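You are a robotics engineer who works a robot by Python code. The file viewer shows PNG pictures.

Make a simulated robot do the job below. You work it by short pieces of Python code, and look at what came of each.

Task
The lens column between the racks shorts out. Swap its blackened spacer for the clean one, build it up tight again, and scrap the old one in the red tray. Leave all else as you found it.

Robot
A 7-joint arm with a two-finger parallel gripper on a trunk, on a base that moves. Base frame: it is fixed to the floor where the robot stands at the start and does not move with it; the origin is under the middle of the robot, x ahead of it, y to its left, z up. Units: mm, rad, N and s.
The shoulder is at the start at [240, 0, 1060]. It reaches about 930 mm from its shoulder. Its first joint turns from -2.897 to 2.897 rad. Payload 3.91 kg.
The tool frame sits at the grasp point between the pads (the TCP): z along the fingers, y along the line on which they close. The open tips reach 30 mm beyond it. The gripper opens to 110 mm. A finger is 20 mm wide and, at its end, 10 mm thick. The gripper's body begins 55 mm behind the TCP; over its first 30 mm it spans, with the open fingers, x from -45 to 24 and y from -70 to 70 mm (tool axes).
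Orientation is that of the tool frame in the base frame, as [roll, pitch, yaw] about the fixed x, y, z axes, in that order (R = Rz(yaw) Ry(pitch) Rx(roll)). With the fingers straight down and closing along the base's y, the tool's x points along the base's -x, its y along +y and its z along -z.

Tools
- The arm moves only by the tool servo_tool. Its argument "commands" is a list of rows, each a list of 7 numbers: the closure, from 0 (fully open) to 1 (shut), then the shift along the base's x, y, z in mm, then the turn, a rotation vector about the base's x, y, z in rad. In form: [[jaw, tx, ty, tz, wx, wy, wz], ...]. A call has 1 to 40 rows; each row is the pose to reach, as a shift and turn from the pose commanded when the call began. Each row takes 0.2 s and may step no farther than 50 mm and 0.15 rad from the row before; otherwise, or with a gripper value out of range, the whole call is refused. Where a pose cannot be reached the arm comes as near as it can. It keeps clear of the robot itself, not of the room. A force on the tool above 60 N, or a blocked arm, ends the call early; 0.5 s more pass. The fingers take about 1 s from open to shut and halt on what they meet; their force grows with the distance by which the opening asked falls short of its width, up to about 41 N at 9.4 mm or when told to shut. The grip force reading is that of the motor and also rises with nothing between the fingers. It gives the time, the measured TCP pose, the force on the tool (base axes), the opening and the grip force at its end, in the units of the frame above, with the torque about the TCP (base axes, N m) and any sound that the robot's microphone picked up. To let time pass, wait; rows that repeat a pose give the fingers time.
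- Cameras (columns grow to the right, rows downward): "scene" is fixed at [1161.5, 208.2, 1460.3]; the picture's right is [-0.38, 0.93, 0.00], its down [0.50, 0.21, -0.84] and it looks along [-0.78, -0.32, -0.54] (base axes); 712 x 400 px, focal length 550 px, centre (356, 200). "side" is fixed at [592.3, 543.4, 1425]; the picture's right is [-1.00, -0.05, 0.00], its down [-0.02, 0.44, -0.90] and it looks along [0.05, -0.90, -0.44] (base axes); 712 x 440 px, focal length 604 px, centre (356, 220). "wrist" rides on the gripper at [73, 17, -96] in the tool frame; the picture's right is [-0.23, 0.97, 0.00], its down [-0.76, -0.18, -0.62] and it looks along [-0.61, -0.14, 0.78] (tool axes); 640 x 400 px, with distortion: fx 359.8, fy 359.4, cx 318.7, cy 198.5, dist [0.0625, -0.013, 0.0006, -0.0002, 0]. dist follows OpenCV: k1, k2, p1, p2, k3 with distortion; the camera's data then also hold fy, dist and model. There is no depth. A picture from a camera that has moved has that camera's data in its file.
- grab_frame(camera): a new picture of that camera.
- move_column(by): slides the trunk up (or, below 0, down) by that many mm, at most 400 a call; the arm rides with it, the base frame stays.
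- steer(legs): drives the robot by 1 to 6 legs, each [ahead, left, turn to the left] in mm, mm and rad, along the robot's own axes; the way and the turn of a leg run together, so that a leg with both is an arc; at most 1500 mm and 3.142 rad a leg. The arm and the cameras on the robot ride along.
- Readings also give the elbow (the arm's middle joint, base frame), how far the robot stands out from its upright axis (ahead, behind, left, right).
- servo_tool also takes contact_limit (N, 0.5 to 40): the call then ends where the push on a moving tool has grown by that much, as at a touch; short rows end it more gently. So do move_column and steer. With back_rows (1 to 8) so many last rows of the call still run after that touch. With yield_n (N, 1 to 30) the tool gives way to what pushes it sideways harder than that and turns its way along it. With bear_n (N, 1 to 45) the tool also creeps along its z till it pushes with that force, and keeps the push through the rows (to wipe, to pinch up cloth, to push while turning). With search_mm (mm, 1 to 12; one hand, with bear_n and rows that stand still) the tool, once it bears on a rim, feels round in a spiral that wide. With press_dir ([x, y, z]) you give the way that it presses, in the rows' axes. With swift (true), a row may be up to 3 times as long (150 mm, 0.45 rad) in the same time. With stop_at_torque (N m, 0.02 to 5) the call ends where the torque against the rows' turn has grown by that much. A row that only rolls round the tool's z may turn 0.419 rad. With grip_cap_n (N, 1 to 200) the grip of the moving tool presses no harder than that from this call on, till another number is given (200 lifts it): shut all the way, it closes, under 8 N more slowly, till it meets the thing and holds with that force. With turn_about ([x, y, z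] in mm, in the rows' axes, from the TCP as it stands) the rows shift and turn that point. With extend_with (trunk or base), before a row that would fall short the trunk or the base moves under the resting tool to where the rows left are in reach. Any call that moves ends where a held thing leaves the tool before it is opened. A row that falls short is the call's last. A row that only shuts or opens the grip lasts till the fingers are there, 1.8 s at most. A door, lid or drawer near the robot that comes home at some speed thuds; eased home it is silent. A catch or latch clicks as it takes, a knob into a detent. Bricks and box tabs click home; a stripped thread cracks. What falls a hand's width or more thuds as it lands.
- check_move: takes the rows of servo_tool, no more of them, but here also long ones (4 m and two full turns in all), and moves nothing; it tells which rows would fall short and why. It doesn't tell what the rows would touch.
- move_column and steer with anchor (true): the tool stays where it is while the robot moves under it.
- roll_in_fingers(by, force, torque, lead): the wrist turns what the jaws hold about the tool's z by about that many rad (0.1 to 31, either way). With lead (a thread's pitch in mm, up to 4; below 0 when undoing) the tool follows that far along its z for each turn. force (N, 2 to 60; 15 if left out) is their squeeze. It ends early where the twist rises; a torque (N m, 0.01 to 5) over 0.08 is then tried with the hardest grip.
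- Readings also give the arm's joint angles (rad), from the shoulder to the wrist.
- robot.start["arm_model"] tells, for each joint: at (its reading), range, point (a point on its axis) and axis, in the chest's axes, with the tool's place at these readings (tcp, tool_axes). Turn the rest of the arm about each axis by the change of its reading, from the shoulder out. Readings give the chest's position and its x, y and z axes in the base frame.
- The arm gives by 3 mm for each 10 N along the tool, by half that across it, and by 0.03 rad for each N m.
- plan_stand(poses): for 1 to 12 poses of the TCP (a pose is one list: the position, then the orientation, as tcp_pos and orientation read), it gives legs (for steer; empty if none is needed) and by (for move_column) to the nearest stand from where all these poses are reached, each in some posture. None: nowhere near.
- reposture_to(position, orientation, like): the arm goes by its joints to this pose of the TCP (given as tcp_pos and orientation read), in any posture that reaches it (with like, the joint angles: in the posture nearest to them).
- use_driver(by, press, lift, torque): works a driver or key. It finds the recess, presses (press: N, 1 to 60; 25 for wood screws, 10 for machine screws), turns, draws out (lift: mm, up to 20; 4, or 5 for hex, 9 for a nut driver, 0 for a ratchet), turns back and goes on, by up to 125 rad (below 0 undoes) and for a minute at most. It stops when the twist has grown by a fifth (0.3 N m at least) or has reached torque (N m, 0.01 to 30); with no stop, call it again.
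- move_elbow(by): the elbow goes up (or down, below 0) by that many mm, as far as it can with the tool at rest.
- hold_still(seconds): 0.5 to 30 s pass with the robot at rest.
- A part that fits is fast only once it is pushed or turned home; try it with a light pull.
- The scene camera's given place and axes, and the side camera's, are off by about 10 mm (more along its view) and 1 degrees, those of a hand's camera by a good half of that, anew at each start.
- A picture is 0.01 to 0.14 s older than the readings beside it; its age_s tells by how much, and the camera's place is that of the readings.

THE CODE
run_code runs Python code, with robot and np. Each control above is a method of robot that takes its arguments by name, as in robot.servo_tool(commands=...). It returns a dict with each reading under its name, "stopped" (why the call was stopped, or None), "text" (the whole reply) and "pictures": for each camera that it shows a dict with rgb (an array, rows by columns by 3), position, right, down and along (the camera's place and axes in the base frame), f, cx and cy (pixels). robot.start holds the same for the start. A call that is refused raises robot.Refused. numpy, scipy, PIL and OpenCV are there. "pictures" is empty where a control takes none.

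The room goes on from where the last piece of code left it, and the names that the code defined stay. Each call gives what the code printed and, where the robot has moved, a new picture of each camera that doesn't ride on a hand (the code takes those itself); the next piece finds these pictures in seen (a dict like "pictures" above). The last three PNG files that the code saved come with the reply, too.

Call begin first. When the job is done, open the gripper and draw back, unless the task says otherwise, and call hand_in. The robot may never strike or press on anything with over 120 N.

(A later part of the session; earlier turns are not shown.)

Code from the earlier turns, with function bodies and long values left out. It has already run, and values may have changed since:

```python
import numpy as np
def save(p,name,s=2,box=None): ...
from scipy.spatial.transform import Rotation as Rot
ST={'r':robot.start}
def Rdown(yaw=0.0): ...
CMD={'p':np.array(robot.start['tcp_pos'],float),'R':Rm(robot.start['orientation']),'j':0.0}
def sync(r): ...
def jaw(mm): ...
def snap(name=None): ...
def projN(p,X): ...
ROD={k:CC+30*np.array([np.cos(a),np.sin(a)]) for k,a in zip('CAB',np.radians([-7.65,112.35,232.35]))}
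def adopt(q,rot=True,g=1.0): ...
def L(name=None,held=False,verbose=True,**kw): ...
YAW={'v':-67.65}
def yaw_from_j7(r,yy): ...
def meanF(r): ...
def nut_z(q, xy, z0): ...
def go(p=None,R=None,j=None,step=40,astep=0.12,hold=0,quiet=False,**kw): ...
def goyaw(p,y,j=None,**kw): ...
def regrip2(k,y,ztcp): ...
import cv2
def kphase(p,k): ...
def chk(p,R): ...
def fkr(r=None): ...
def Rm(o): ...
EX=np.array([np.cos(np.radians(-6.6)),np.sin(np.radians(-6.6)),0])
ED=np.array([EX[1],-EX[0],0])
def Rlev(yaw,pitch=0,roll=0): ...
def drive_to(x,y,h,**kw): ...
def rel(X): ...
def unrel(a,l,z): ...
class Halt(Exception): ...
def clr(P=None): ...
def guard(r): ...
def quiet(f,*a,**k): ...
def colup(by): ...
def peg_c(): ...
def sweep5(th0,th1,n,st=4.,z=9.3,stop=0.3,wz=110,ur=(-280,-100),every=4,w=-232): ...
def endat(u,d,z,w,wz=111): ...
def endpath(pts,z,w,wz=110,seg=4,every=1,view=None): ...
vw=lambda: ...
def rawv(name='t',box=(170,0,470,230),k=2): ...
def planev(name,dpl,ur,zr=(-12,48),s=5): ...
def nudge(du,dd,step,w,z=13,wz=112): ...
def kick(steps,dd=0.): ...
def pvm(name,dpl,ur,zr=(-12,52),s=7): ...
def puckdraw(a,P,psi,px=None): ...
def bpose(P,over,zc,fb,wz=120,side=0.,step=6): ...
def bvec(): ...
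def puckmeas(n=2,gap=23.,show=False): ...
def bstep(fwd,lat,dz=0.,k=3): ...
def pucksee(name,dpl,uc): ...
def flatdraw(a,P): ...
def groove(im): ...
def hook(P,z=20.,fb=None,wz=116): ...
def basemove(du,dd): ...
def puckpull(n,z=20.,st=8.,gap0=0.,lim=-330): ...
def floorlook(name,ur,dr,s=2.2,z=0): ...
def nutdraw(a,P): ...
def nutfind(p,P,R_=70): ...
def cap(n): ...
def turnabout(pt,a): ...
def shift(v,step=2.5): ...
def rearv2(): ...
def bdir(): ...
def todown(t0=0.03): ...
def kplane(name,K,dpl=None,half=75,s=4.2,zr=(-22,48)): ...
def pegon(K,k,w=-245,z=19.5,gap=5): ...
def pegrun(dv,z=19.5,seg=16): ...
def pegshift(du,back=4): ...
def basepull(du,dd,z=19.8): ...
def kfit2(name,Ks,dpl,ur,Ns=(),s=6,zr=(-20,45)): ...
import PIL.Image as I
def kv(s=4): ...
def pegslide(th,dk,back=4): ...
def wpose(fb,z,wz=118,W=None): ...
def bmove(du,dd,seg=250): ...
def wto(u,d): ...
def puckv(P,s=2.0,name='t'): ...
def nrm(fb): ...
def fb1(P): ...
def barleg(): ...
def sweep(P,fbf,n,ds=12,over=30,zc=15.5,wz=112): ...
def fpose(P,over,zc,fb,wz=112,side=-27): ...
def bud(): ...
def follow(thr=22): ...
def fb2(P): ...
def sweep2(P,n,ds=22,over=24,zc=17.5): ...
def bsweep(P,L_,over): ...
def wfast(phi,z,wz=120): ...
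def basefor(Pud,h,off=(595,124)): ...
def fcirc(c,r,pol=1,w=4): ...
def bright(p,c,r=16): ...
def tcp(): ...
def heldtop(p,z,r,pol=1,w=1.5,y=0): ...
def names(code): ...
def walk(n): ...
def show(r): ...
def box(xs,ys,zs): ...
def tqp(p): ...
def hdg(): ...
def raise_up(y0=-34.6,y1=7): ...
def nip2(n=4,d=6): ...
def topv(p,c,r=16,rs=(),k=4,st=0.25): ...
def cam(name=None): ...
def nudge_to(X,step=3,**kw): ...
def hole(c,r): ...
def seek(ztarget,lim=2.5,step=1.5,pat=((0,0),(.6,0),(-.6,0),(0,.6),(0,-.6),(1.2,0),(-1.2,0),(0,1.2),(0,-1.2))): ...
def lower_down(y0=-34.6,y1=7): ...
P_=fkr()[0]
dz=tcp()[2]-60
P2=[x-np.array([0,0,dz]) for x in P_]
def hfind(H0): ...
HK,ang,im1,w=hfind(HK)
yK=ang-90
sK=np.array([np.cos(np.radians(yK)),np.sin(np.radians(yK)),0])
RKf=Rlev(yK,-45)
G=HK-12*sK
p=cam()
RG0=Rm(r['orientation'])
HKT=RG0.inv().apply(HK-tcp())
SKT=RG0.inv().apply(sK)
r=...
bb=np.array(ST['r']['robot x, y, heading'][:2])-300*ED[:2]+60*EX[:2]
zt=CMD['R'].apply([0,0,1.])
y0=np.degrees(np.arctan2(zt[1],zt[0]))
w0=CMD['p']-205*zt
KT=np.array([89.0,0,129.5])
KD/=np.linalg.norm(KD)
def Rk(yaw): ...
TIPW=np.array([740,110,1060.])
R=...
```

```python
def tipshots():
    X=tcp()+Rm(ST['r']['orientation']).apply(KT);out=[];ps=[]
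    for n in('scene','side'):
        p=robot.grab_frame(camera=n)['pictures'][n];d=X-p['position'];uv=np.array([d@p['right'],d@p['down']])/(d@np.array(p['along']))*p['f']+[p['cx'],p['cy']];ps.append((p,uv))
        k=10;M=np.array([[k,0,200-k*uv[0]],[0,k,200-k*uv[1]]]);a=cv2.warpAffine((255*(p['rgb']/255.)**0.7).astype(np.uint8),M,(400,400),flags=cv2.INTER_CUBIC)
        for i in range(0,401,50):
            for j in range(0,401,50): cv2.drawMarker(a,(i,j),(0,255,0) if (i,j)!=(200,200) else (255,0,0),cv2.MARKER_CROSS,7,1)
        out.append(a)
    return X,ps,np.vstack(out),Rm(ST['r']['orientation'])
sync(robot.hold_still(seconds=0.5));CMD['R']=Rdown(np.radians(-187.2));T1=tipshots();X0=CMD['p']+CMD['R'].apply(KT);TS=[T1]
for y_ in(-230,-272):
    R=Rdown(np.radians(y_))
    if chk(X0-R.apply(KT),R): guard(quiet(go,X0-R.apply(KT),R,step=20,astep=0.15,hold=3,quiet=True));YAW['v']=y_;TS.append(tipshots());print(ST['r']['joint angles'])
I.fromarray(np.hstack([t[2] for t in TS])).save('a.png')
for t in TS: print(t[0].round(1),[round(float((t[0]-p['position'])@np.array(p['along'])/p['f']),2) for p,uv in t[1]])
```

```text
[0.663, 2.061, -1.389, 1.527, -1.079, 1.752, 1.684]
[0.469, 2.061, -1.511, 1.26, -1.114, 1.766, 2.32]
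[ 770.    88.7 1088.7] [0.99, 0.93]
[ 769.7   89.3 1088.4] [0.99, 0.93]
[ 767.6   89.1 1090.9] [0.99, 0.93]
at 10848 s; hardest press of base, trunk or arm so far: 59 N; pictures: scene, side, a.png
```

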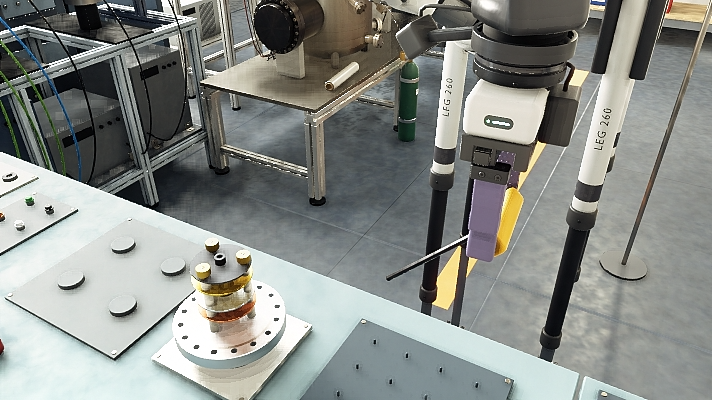

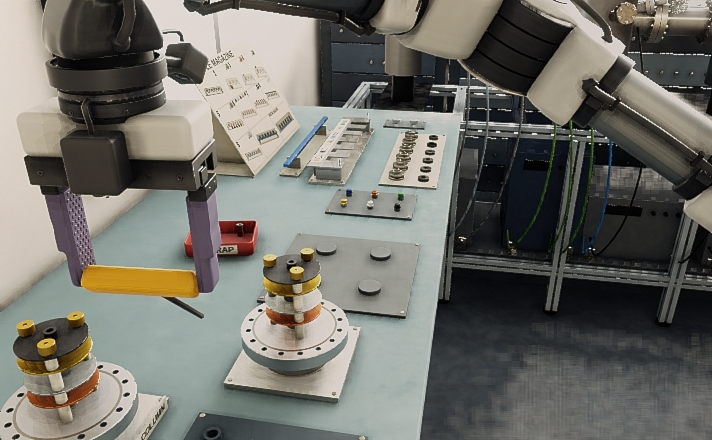

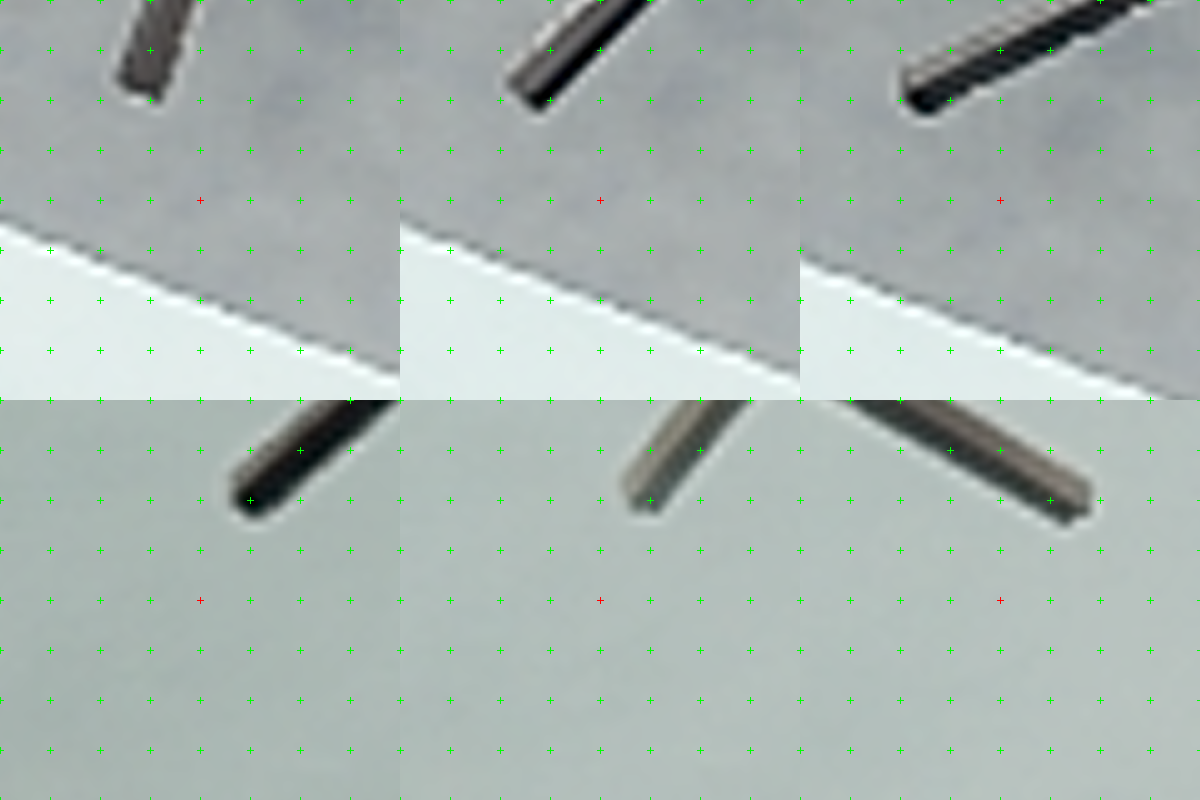

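```python
KT=np.array([90.3,-0.9,128.4]);KD=KT-np.array([-7.3,0,25.1]);KD/=np.linalg.norm(KD)
def Rk(yaw):
    R=Rlev(yaw,-90-np.degrees(np.arctan2(KD[0],KD[2])));v=R.apply(KD);return Rot.from_rotvec(np.cross(v,[0,0,-1.]))*R
guard(quiet(go,unrel(730,-70,1220),Rdown(np.radians(-277.2)),step=20,quiet=True))
quiet(drive_to,20,450,-7.85);drive_to(121,677,-7.85,contact_limit=20)
RI=Rk(-97.2);X=np.array([925.9,572.7,1010]);print(RI.apply(KD))
if chk(X-RI.apply(KT),RI):
    guard(quiet(go,X-RI.apply(KT),RI,step=12,astep=0.07,hold=1,quiet=True));print(ST['r']['joint angles'],ST['r']['elbow'])
    X[2]=935
    if chk(X-RI.apply(KT),RI): guard(quiet(go,X-RI.apply(KT),RI,step=12,hold=3,quiet=True))
def ktip(): return tcp()+Rm(ST['r']['orientation']).apply(KT)
print(ktip().round(1),ST['r']['joint angles'],ST['r']['elbow'],ST['r']['opening'],ST['r']['chest position'])
p=cam();im=cv2.resize(p['rgb'],None,fx=1.5,fy=1.5);R=Rm(ST['r']['orientation'])
for s_ in range(20,100,10): u_=((projN(p,np.array([ktip()-(142-s_)*R.apply(KD)]))[0]+0.5)*1.5).astype(int);cv2.drawMarker(im,(int(u_[0]),int(u_[1])),(255,0,0),cv2.MARKER_CROSS,6,1)
I.fromarray(im).save('a.png')
```

```text
base [122.2, 672.5, -0.138] tcp [829.0, 506.7, 1221.0] elbow [515.3, 358.2, 1322.2] stop None
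  tip [838. 625. 831.] 83.1
[ 0.00000004 -0.00000001 -1.        ]
[0.894, 1.616, -1.229, 1.304, -0.934, 1.564, 2.098] [564.8, 349.9, 1200.7]
[926.5 571.6 937.1] [0.932, 1.513, -1.307, 1.379, -1.0, 1.48, 2.051] [561.6, 340.3, 1156.7] 83.1 [256.2, 654.5, 1169.3]
at 10864 s; hardest press of base, trunk or arm so far: 59 N; pictures: scene, side, a.png
```

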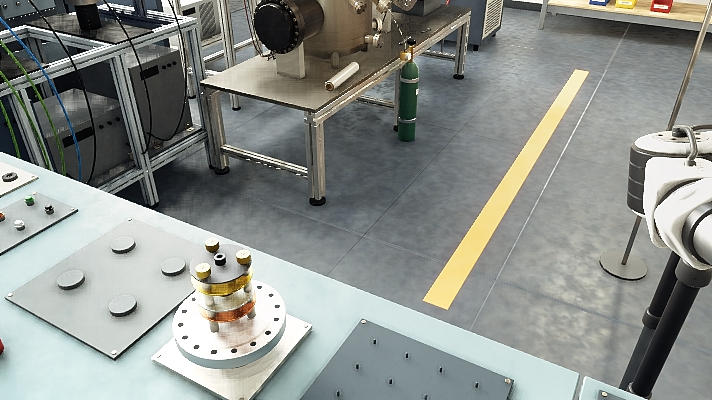

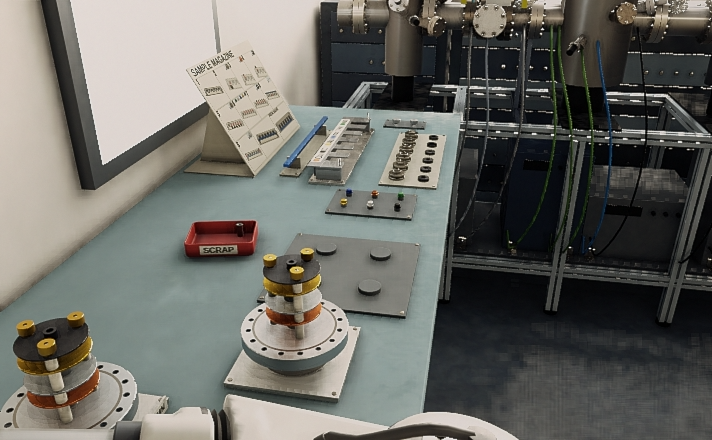

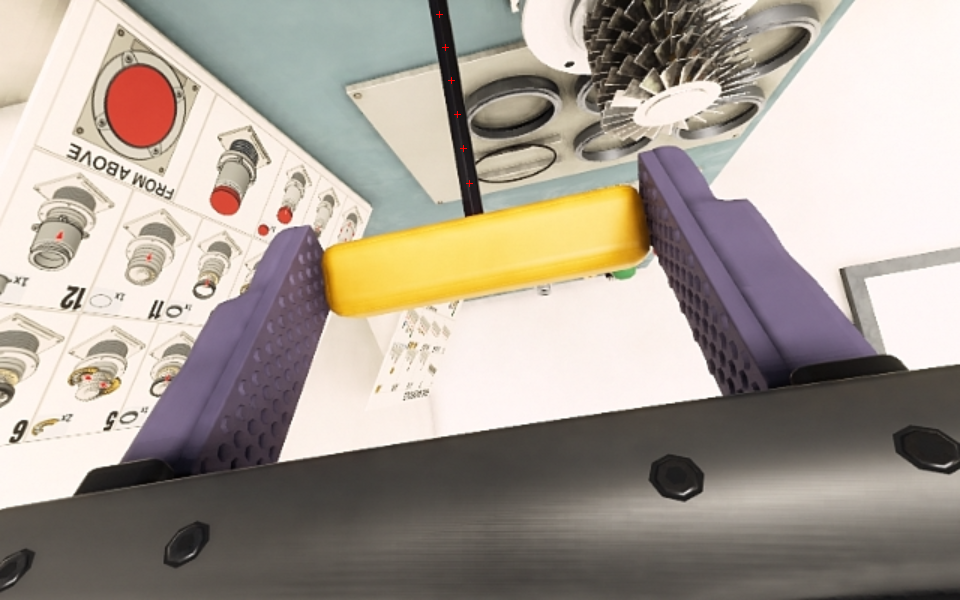

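```python
def tipto(X,**kw): return quiet(go,CMD['p']+np.array(X,float)-ktip(),RI,quiet=True,**kw)
M0=np.array([925.7,572.3]);tipto([*M0,926],step=3,hold=2);tipto([*M0,924],step=1,hold=2);print(ktip().round(1))
inn=False
for dx,dy in [(0,0),(0,2),(0,-2),(2,0),(-2,0),(0,4),(0,-4),(2.2,2.5),(-2.2,2.5),(2.2,-2.5),(-2.2,-2.5)]:
    if dx or dy: tipto([*ktip()[:2],924],step=2);tipto([M0[0]+dx,M0[1]+dy,923.5],step=1,hold=2)
    r=tipto([M0[0]+dx,M0[1]+dy,912],step=1,hold=1,contact_limit=2.0);k_=ktip();print((dx,dy),k_.round(1),r['contact_force'],bool(r['stopped']),r['opening'])
    if k_[2]<916: inn=True;break
if inn:
    r=tipto([*ktip()[:2],880],step=3,hold=1,contact_limit=4);print(ktip().round(1),r['contact_force'],r['stopped'])
p=cam(); save(p,'a.png',1.5)
```

```text
[926.3 573.5 924.7]
(0, 0) [925.4 571.5 919. ] [0.2, -0.3, 1.7] True 83.1
(0, 2) [926.5 573.6 917.9] [1.1, -0.5, -0.3] True 83.1
(0, -2) [924.2 569.5 919. ] [0.4, 0.3, 0.0] True 83.1
(2, 0) [925.9 571.5 917.4] [0.0, 0.1, 1.0] True 83.1
(-2, 0) [924.  572.2 918. ] [0.0, -0.9, 0.5] True 83.1
(0, 4) [926.4 575.3 919.2] [-0.3, 0.2, 0.4] True 83.1
(0, -4) [925.  567.3 912.4] [-1.8, -1.5, -0.9] False 83.1
[925.8 566.8 880.7] [-1.2, -2.1, -0.3] None
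at 10901 s; hardest press of base, trunk or arm so far: 59 N; pictures: scene, side, a.png
```

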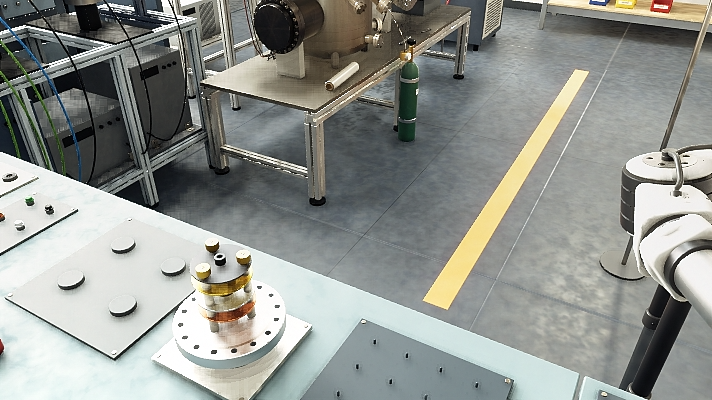

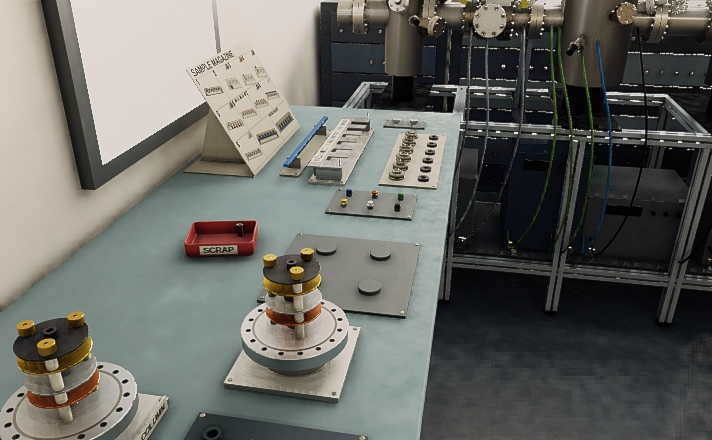

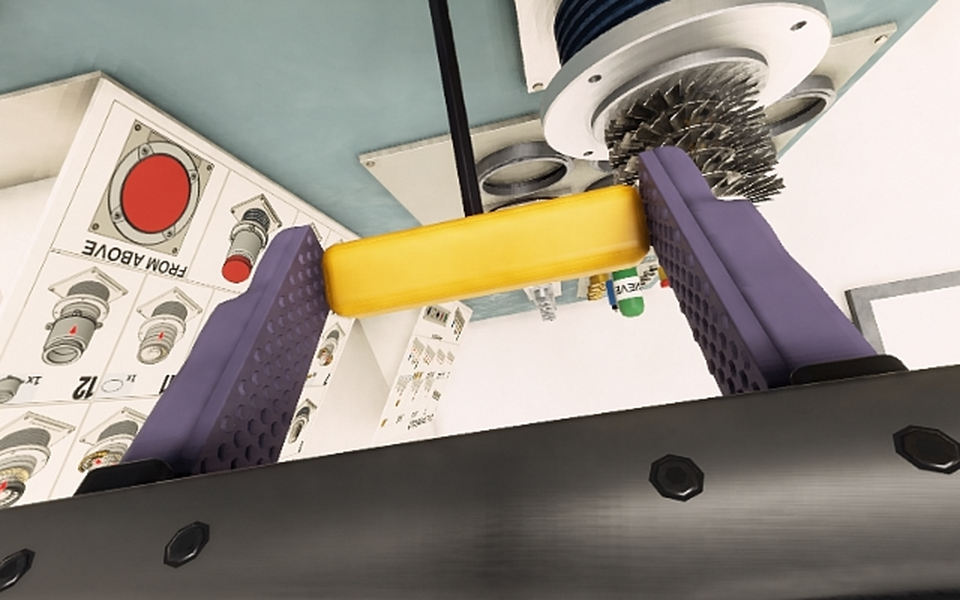

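```python
c0=CMD['p'].copy()
for d in [(0,-2.5),(0,-5),(0,-1.5),(3,-1.5),(-3,-1.5),(0,-1.5)]:
    r=quiet(go,c0+[*d,0],step=1,hold=4,quiet=True);print(d,ktip().round(1),np.round(meanF(r),1),r['ft_torque'],r['opening'])
```

```text
(0, -2.5) [926.8 565.8 879.9] [-0.1  0.1 -0.4] [-0.02, -0.02, 0.05] 83.1
(0, -5) [926.6 564.3 880.3] [ 0.1 -0.  -0.3] [-0.02, -0.01, 0.01] 83.1
(0, -1.5) [924.8 566.6 880.4] [-0.1  0.1 -0.8] [0.01, 0.01, 0.0] 83.1
(3, -1.5) [927.6 566.8 880.2] [-0.  -0.3 -0.7] [-0.08, 0.03, 0.0] 83.1
(-3, -1.5) [921.7 566.6 879.5] [ 0.  -0.1 -0.4] [-0.02, 0.01, -0.02] 83.1
(0, -1.5) [925.7 567.1 880.5] [-0.3 -0.2 -0.3] [-0.04, 0.04, 0.02] 83.1
at 10911 s; hardest press of base, trunk or arm so far: 59 N; pictures: scene, side
```

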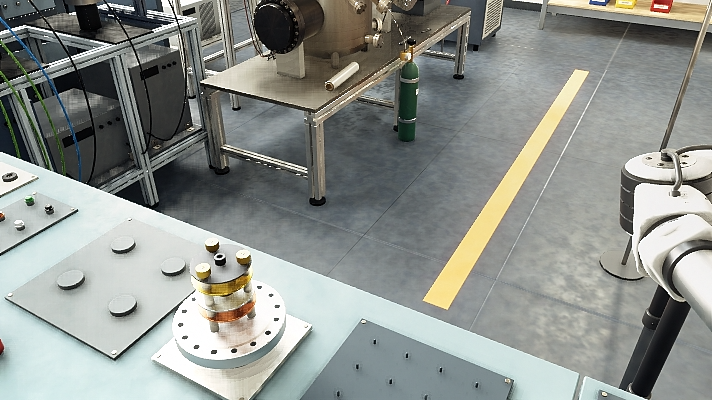

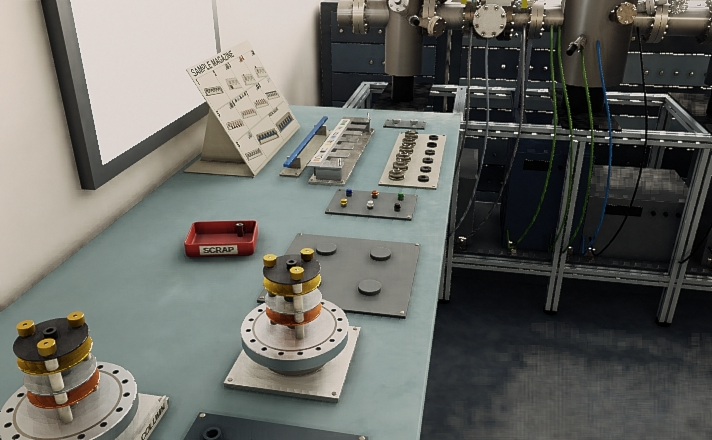

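```python
def touch(a,b):
    tipto([*a,914],step=3,hold=2);r=tipto([*b,914],step=0.5,hold=0,contact_limit=1.3);k1=ktip();r2=robot.hold_still(seconds=0.5);ST['r']=r2;k2=ktip();print(a,'->',k1.round(1),k2.round(1),bool(r['stopped']),r2['contact_force']);tipto([*a,914],step=2);return k2 if r['stopped'] else None
tipto([925.7,563,914],step=4)
ty=touch((925.7,563),(925.7,573));yc=(ty[1] if ty is not None else 567.3)+9.7
tipto([911,563,914],step=5);t1=touch((911,yc),(923,yc));tipto([911,yc,928],step=5);tipto([940.5,yc,928],step=6);t2=touch((940.5,yc),(928.5,yc));tipto([940.5,yc,928],step=5)
print(ty, t1, t2)
```

```text
(925.7, 563) -> [922.3 569.5 914.4] [922.3 569.5 914.4] True [-0.9, -0.1, -0.1]
(911, np.float64(579.1575102937227)) -> [918.8 579.2 915.7] [918.8 579.2 915.7] True [-1.2, -0.1, -1.0]
(940.5, np.float64(579.1575102937227)) -> [938.7 578.5 913.9] [938.7 578.4 913.9] True [0.7, 0.2, -0.5]
[922.27293842 569.45751029 914.40618721] [918.78724331 579.1824575  915.65115282] [938.73834585 578.3550389  913.85221056]
at 10937 s; hardest press of base, trunk or arm so far: 59 N; pictures: scene, side
```

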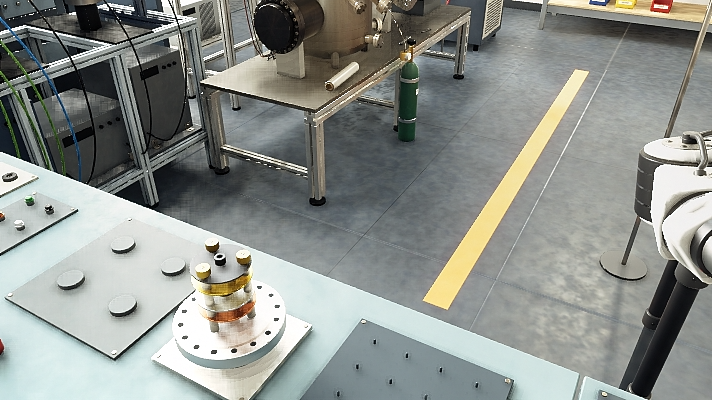

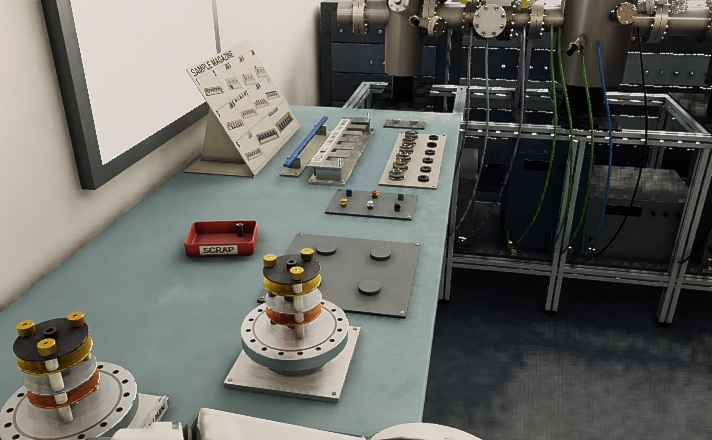

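```python
M0=np.array([928.7,577.3]);tipto([*M0,926],step=4,hold=2);tipto([*M0,923],step=1,hold=2);print(ktip().round(1))
inn=False
for dx,dy in [(0,0),(0,0),(0,1.3),(0,-1.3),(1.3,0),(-1.3,0)]:
    tipto([M0[0]+dx,M0[1]+dy,922.5],step=1.5,hold=2)
    r=tipto([M0[0]+dx,M0[1]+dy,911],step=1,hold=1,contact_limit=2.5);k_=ktip();print((dx,dy),k_.round(1),r['contact_force'],bool(r['stopped']),r['opening'])
    if k_[2]<915: inn=True;break
if inn:
    r=tipto([*ktip()[:2],880],step=2.5,hold=1,contact_limit=5);print(ktip().round(1),r['contact_force'],r['stopped'])
    c0=CMD['p'].copy()
    for d in [(2.5,0),(-2.5,0),(0,0)]:
        r=quiet(go,c0+[*d,0],step=1,hold=3,quiet=True);print(d,ktip().round(1),np.round(meanF(r),1),r['ft_torque'],r['opening'])
save(snap(),'a.png',1.2)
```

```text
[929.6 577.1 924.5]
(0, 0) [928.3 576.8 913.1] [0.6, 0.0, -0.5] False 83.1
[928.5 577.1 880.8] [-2.1, 0.0, 1.4] None
(2.5, 0) [927.2 578.2 879. ] [-4.8 -0.7  2.1] [0.15, 0.33, 0.11] 83.1
(-2.5, 0) [929.2 576.5 878.5] [ 0.8  1.  -0.8] [0.11, -0.18, -0.04] 83.1
(0, 0) [927.6 578.3 878.1] [-1.6  0.2 -0.1] [0.1, 0.18, 0.06] 83.1
at 10950 s; hardest press of base, trunk or arm so far: 59 N; pictures: scene, side, a.png
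```

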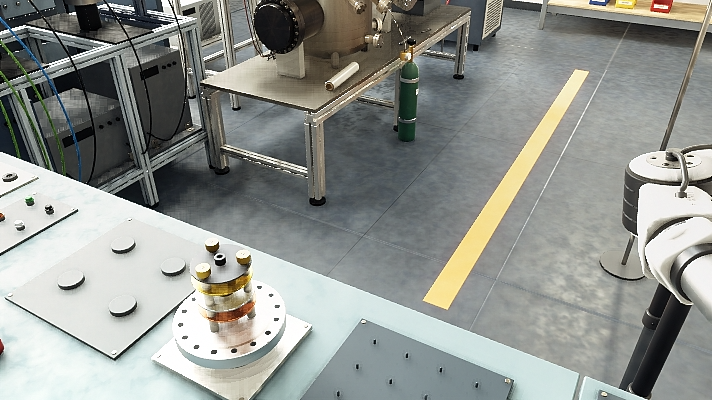

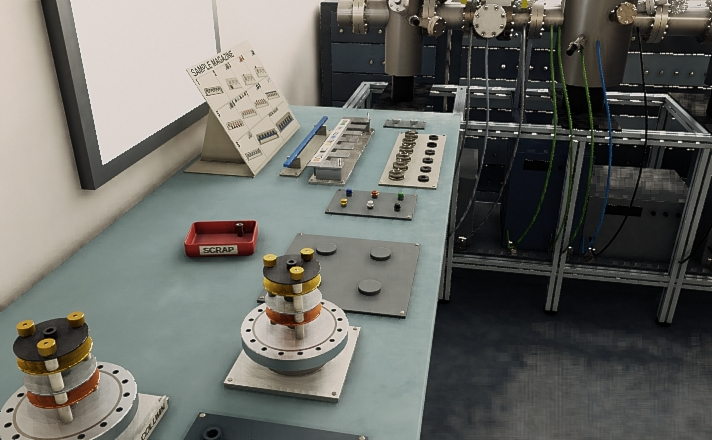

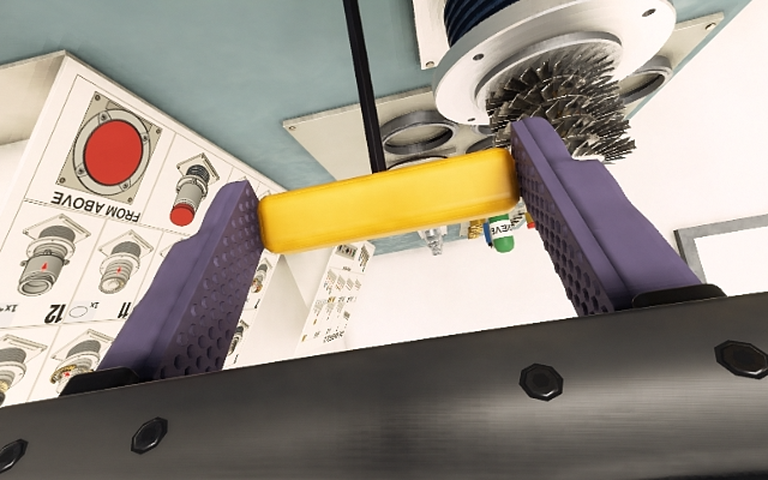

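```python
quiet(go,CMD['p']+[-1.8,0,0],step=1,hold=1,quiet=True)
r=quiet(go,CMD['p']+[0,0,863-ktip()[2]],step=1.5,hold=1,contact_limit=4,quiet=True);print(ktip().round(1),r['contact_force'],r['stopped'])
quiet(go,j=jaw(88),hold=4,quiet=True);quiet(go,j=jaw(108),hold=3,quiet=True)
zt=RI.apply([0,0,1.]);guard(quiet(go,CMD['p']-45*zt,step=6,quiet=True));guard(quiet(go,CMD['p']-30*zt+[0,-50,0],step=15,hold=2,quiet=True));save(snap(),'a.png',1.5)
print(ST['r']['tcp_pos'], ST['r']['elbow'])
```

```text
[928.3 577.1 866. ] [2.3, 0.8, 1.7] None
[918.5, 453.2, 1073.4] [543.6, 335.3, 1157.2]
at 10960 s; hardest press of base, trunk or arm so far: 59 N; pictures: scene, side, a.png
```

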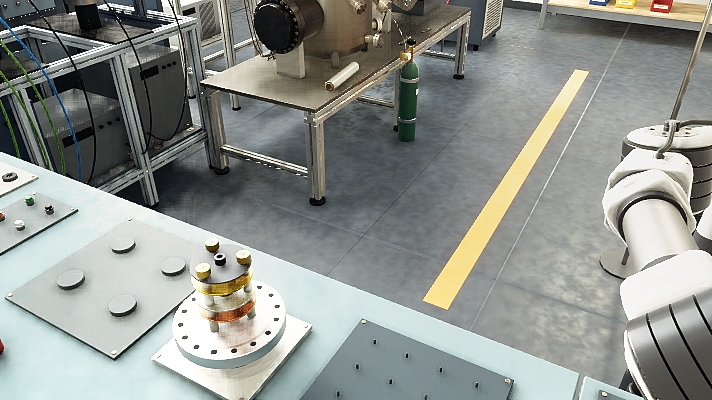

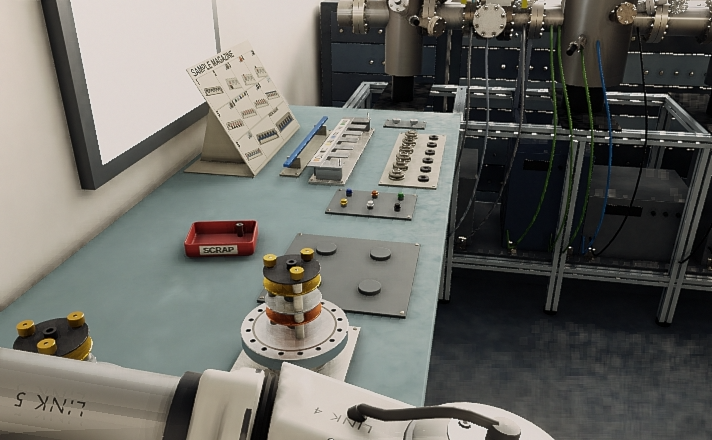

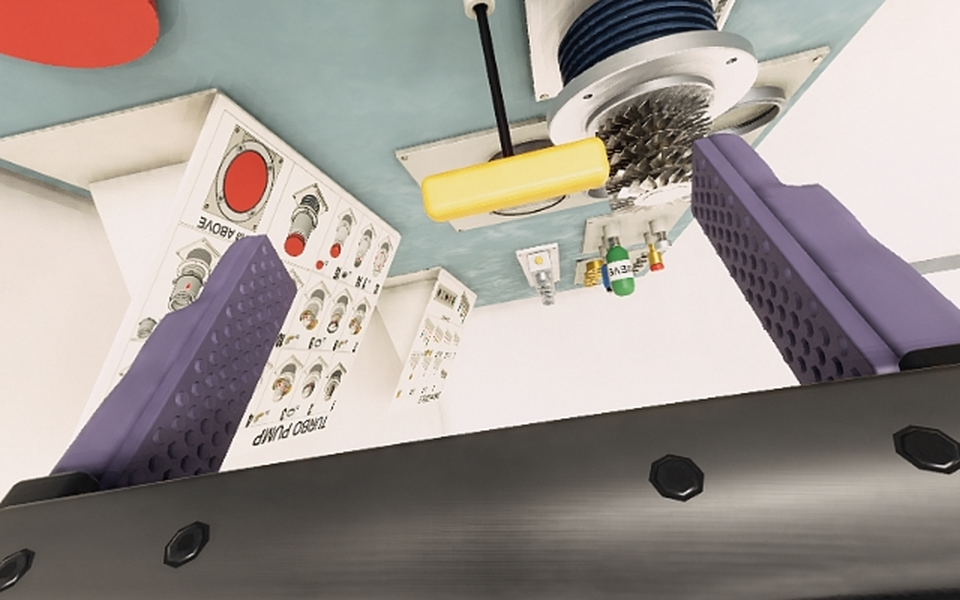

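```python
guard(quiet(go,CMD['p']+[-60,-20,110],step=25,quiet=True));guard(quiet(go,unrel(700,-70,1190),Rdown(np.radians(-277.2)),j=jaw(25),step=25,astep=0.1,quiet=True));YAW['v']=-277.2
quiet(goyaw,CMD['p'],0,quiet=True,astep=0.2);quiet(drive_to,0,400,-4);drive_to(49.9,-68.6,0)
YAW['v']=yaw_from_j7(ST['r'],np.degrees((CMD['R']*Rdown().inv()).as_rotvec()[2]));print(YAW['v'])
goyaw([*ROD['C'],1100],8,quiet=True,step=20);guard(quiet(go,[*ROD['C'],1064],step=8,hold=3,quiet=True));q=L();adopt(q);quiet(go,[*ROD['C'],1061],Rdown(np.radians(8)),hold=2,quiet=True)
r=regrip2('C',8,1047.3);print(r['opening'],r['gripper_force'],kphase(snap(),'C'));nip2(4)
quiet(go,j=jaw(20.6),hold=3,quiet=True);quiet(go,[*CMD['p'][:2],1063],step=4,quiet=True);quiet(go,[745,-152,1085],j=jaw(80),step=10,hold=3,quiet=True)
q=L(); print({k:np.round(nut_z(q,ROD[k],1025.1),2) for k in 'ABC'}); save(q,'a.png',1.5)
```

```text
base [49.0, -76.5, -0.011] tcp [751.8, -154.4, 1190.3] elbow [476.3, -362.0, 1290.3] stop None
  tip [ 868. -133.  800.] 25.0
7.081242317934873
loc [ 750.33 -156.14 1063.85] dcmd [-1.37  0.26 -0.15] drot [0.2 2.  2.1] n 3 0 sg [0.25 0.3  0.3 ] rms 0.57
  free nut top 1025.06 (0.96) tool [   0.36    0.11 1061.37]
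16.6 24.9 (8.3, 0.06)
yaw 2 Tz 0.15 open 17.0 (6.8, 0.08) []
yaw -4 Tz 0.09 open 17.0 (6.1, 0.04) []
yaw -10 Tz 0.07 open 16.9 (7.6, 0.06) []
yaw -16 Tz 0.12 open 16.7 (7.6, 0.03) []
loc [ 745.5  -152.7  1085.09] dcmd [ 0.5  -0.7   0.09] drot [-0.8 -3.2 -3.8] n 4 0 sg [0.24 0.18 0.59] rms 0.46
{'A': array([1024.66,    0.67]), 'B': array([1024.99,    0.92]), 'C': array([1025.18,    0.75])}
at 10994 s; hardest press of base, trunk or arm so far: 59 N; pictures: scene, side, a.png
```

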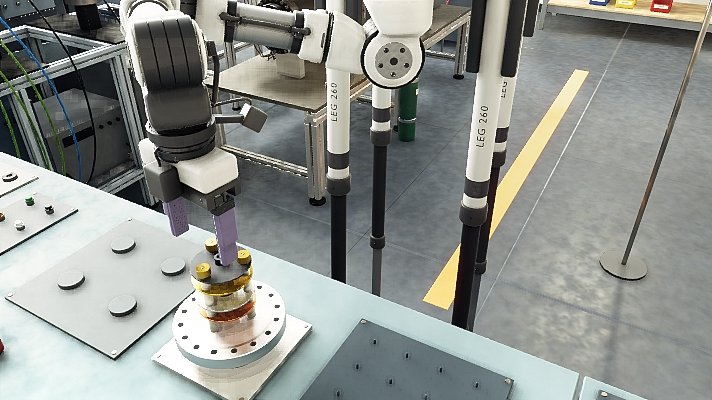

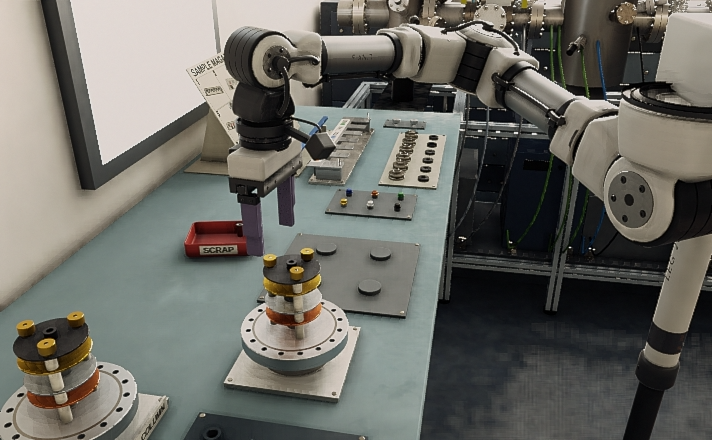

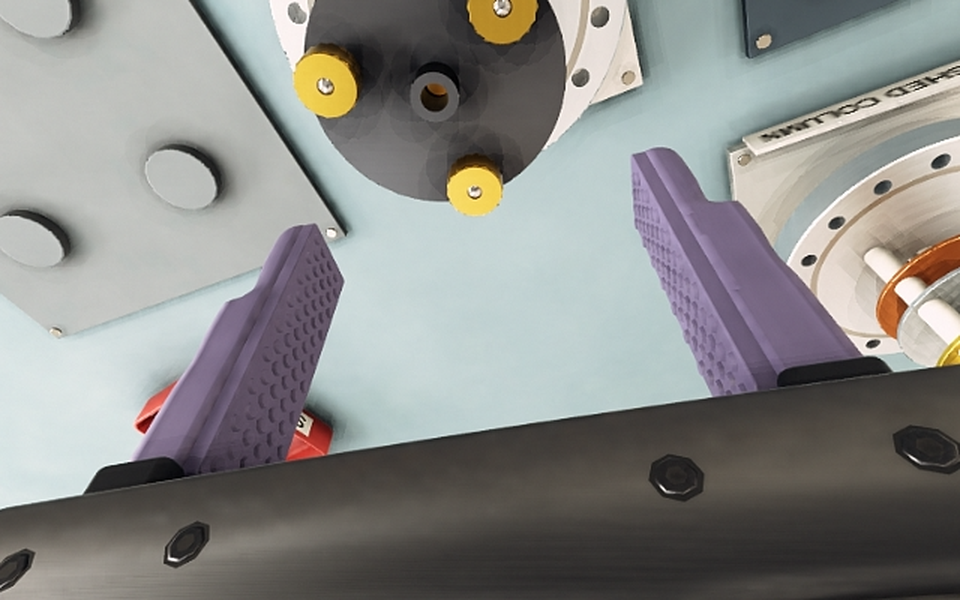

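```python
guard(quiet(go,[720,-130,1200],j=0,step=25,hold=2,quiet=True));drive_to(-250,0,0);r=robot.hold_still(seconds=2);print(r['opening'],r['tcp_pos'],[l for l in r['text'].split('\n') if 'hardest' in l])
S0=robot.start['pictures'];s1=robot.grab_frame(camera='side')['pictures']['side'];s2=robot.grab_frame(camera='scene')['pictures']['scene']
def cr(p,b,k): return np.array(I.fromarray(p['rgb']).crop(b).resize(((b[2]-b[0])*k,(b[3]-b[1])*k),I.BICUBIC))
I.fromarray(np.hstack([cr(S0['side'],(160,90,460,440),3),cr(s1,(160,90,460,440),3)])).save('a.png')
I.fromarray(np.hstack([cr(S0['scene'],(130,220,430,400),3),cr(s2,(130,220,430,400),3)])).save('b.png')
```

```text
base [-251.5, 8.2, -0.002] tcp [421.8, -47.6, 1201.1] elbow [165.4, -283.7, 1300.2] stop None
  tip [539. -73. 812.] 109.6
109.6 [421.9, -47.6, 1200.6] ['hardest press of base, trunk or arm so far: 59 N']
at 11000 s; hardest press of base, trunk or arm so far: 59 N; pictures: scene, side, a.png, b.png
```

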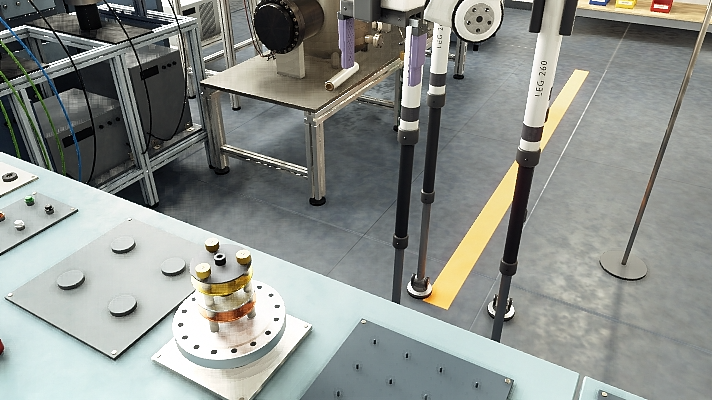

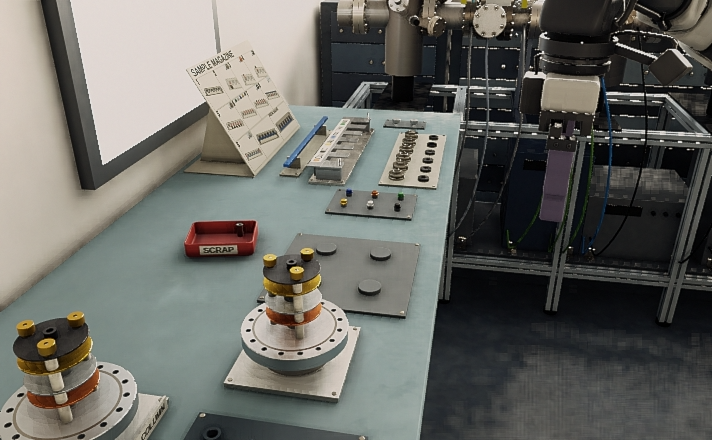

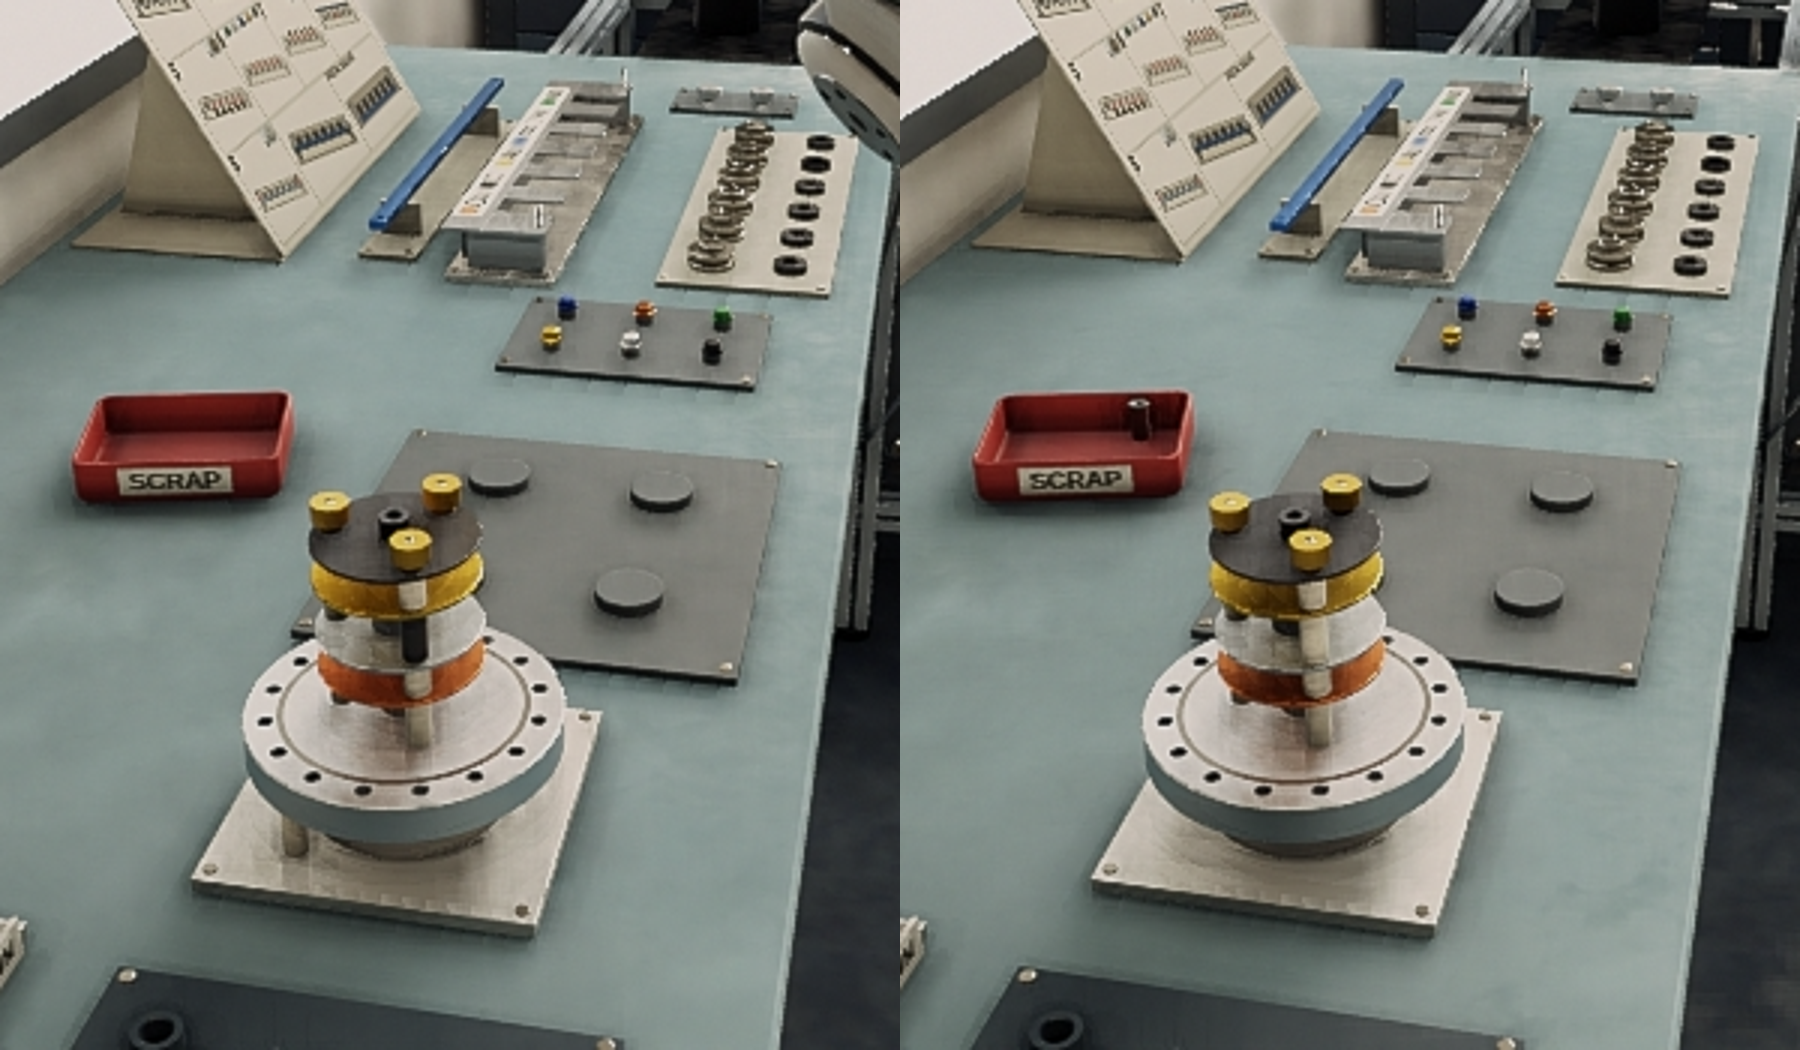

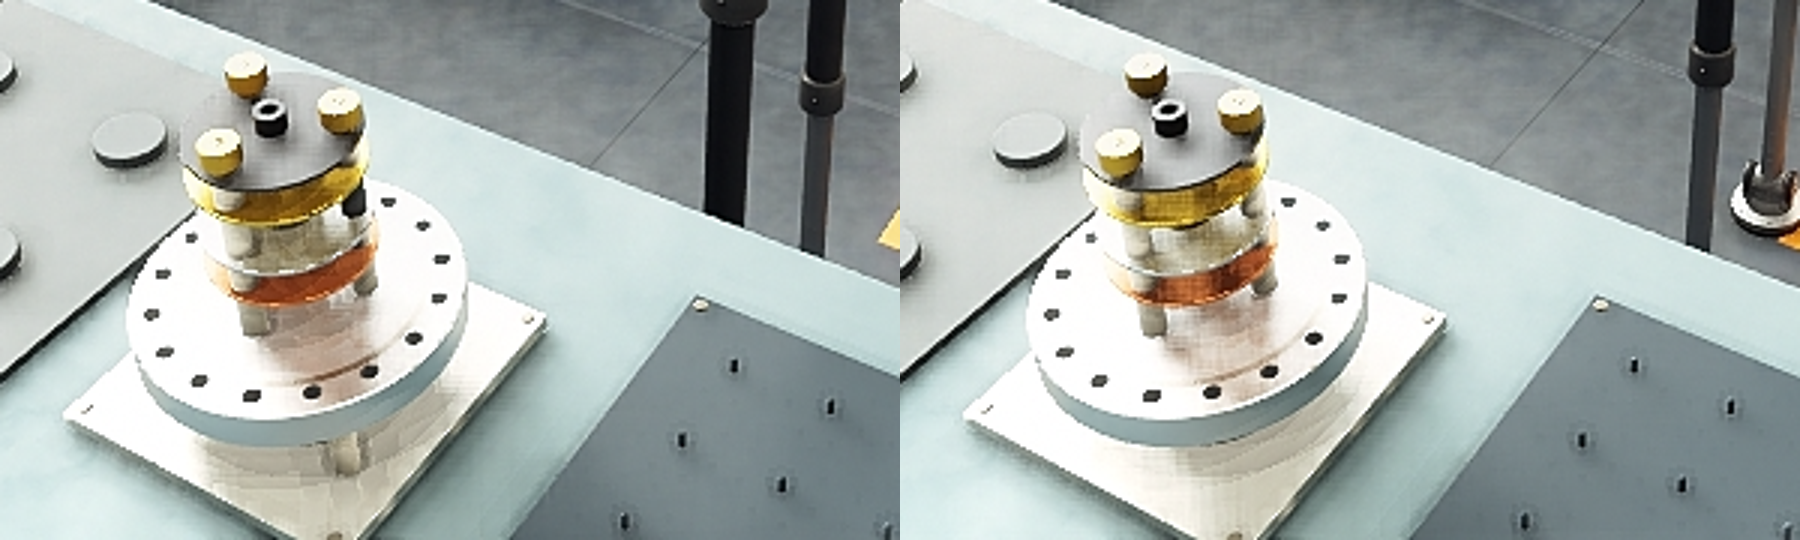

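Request:
hand_in()

```text
Handed in.
```

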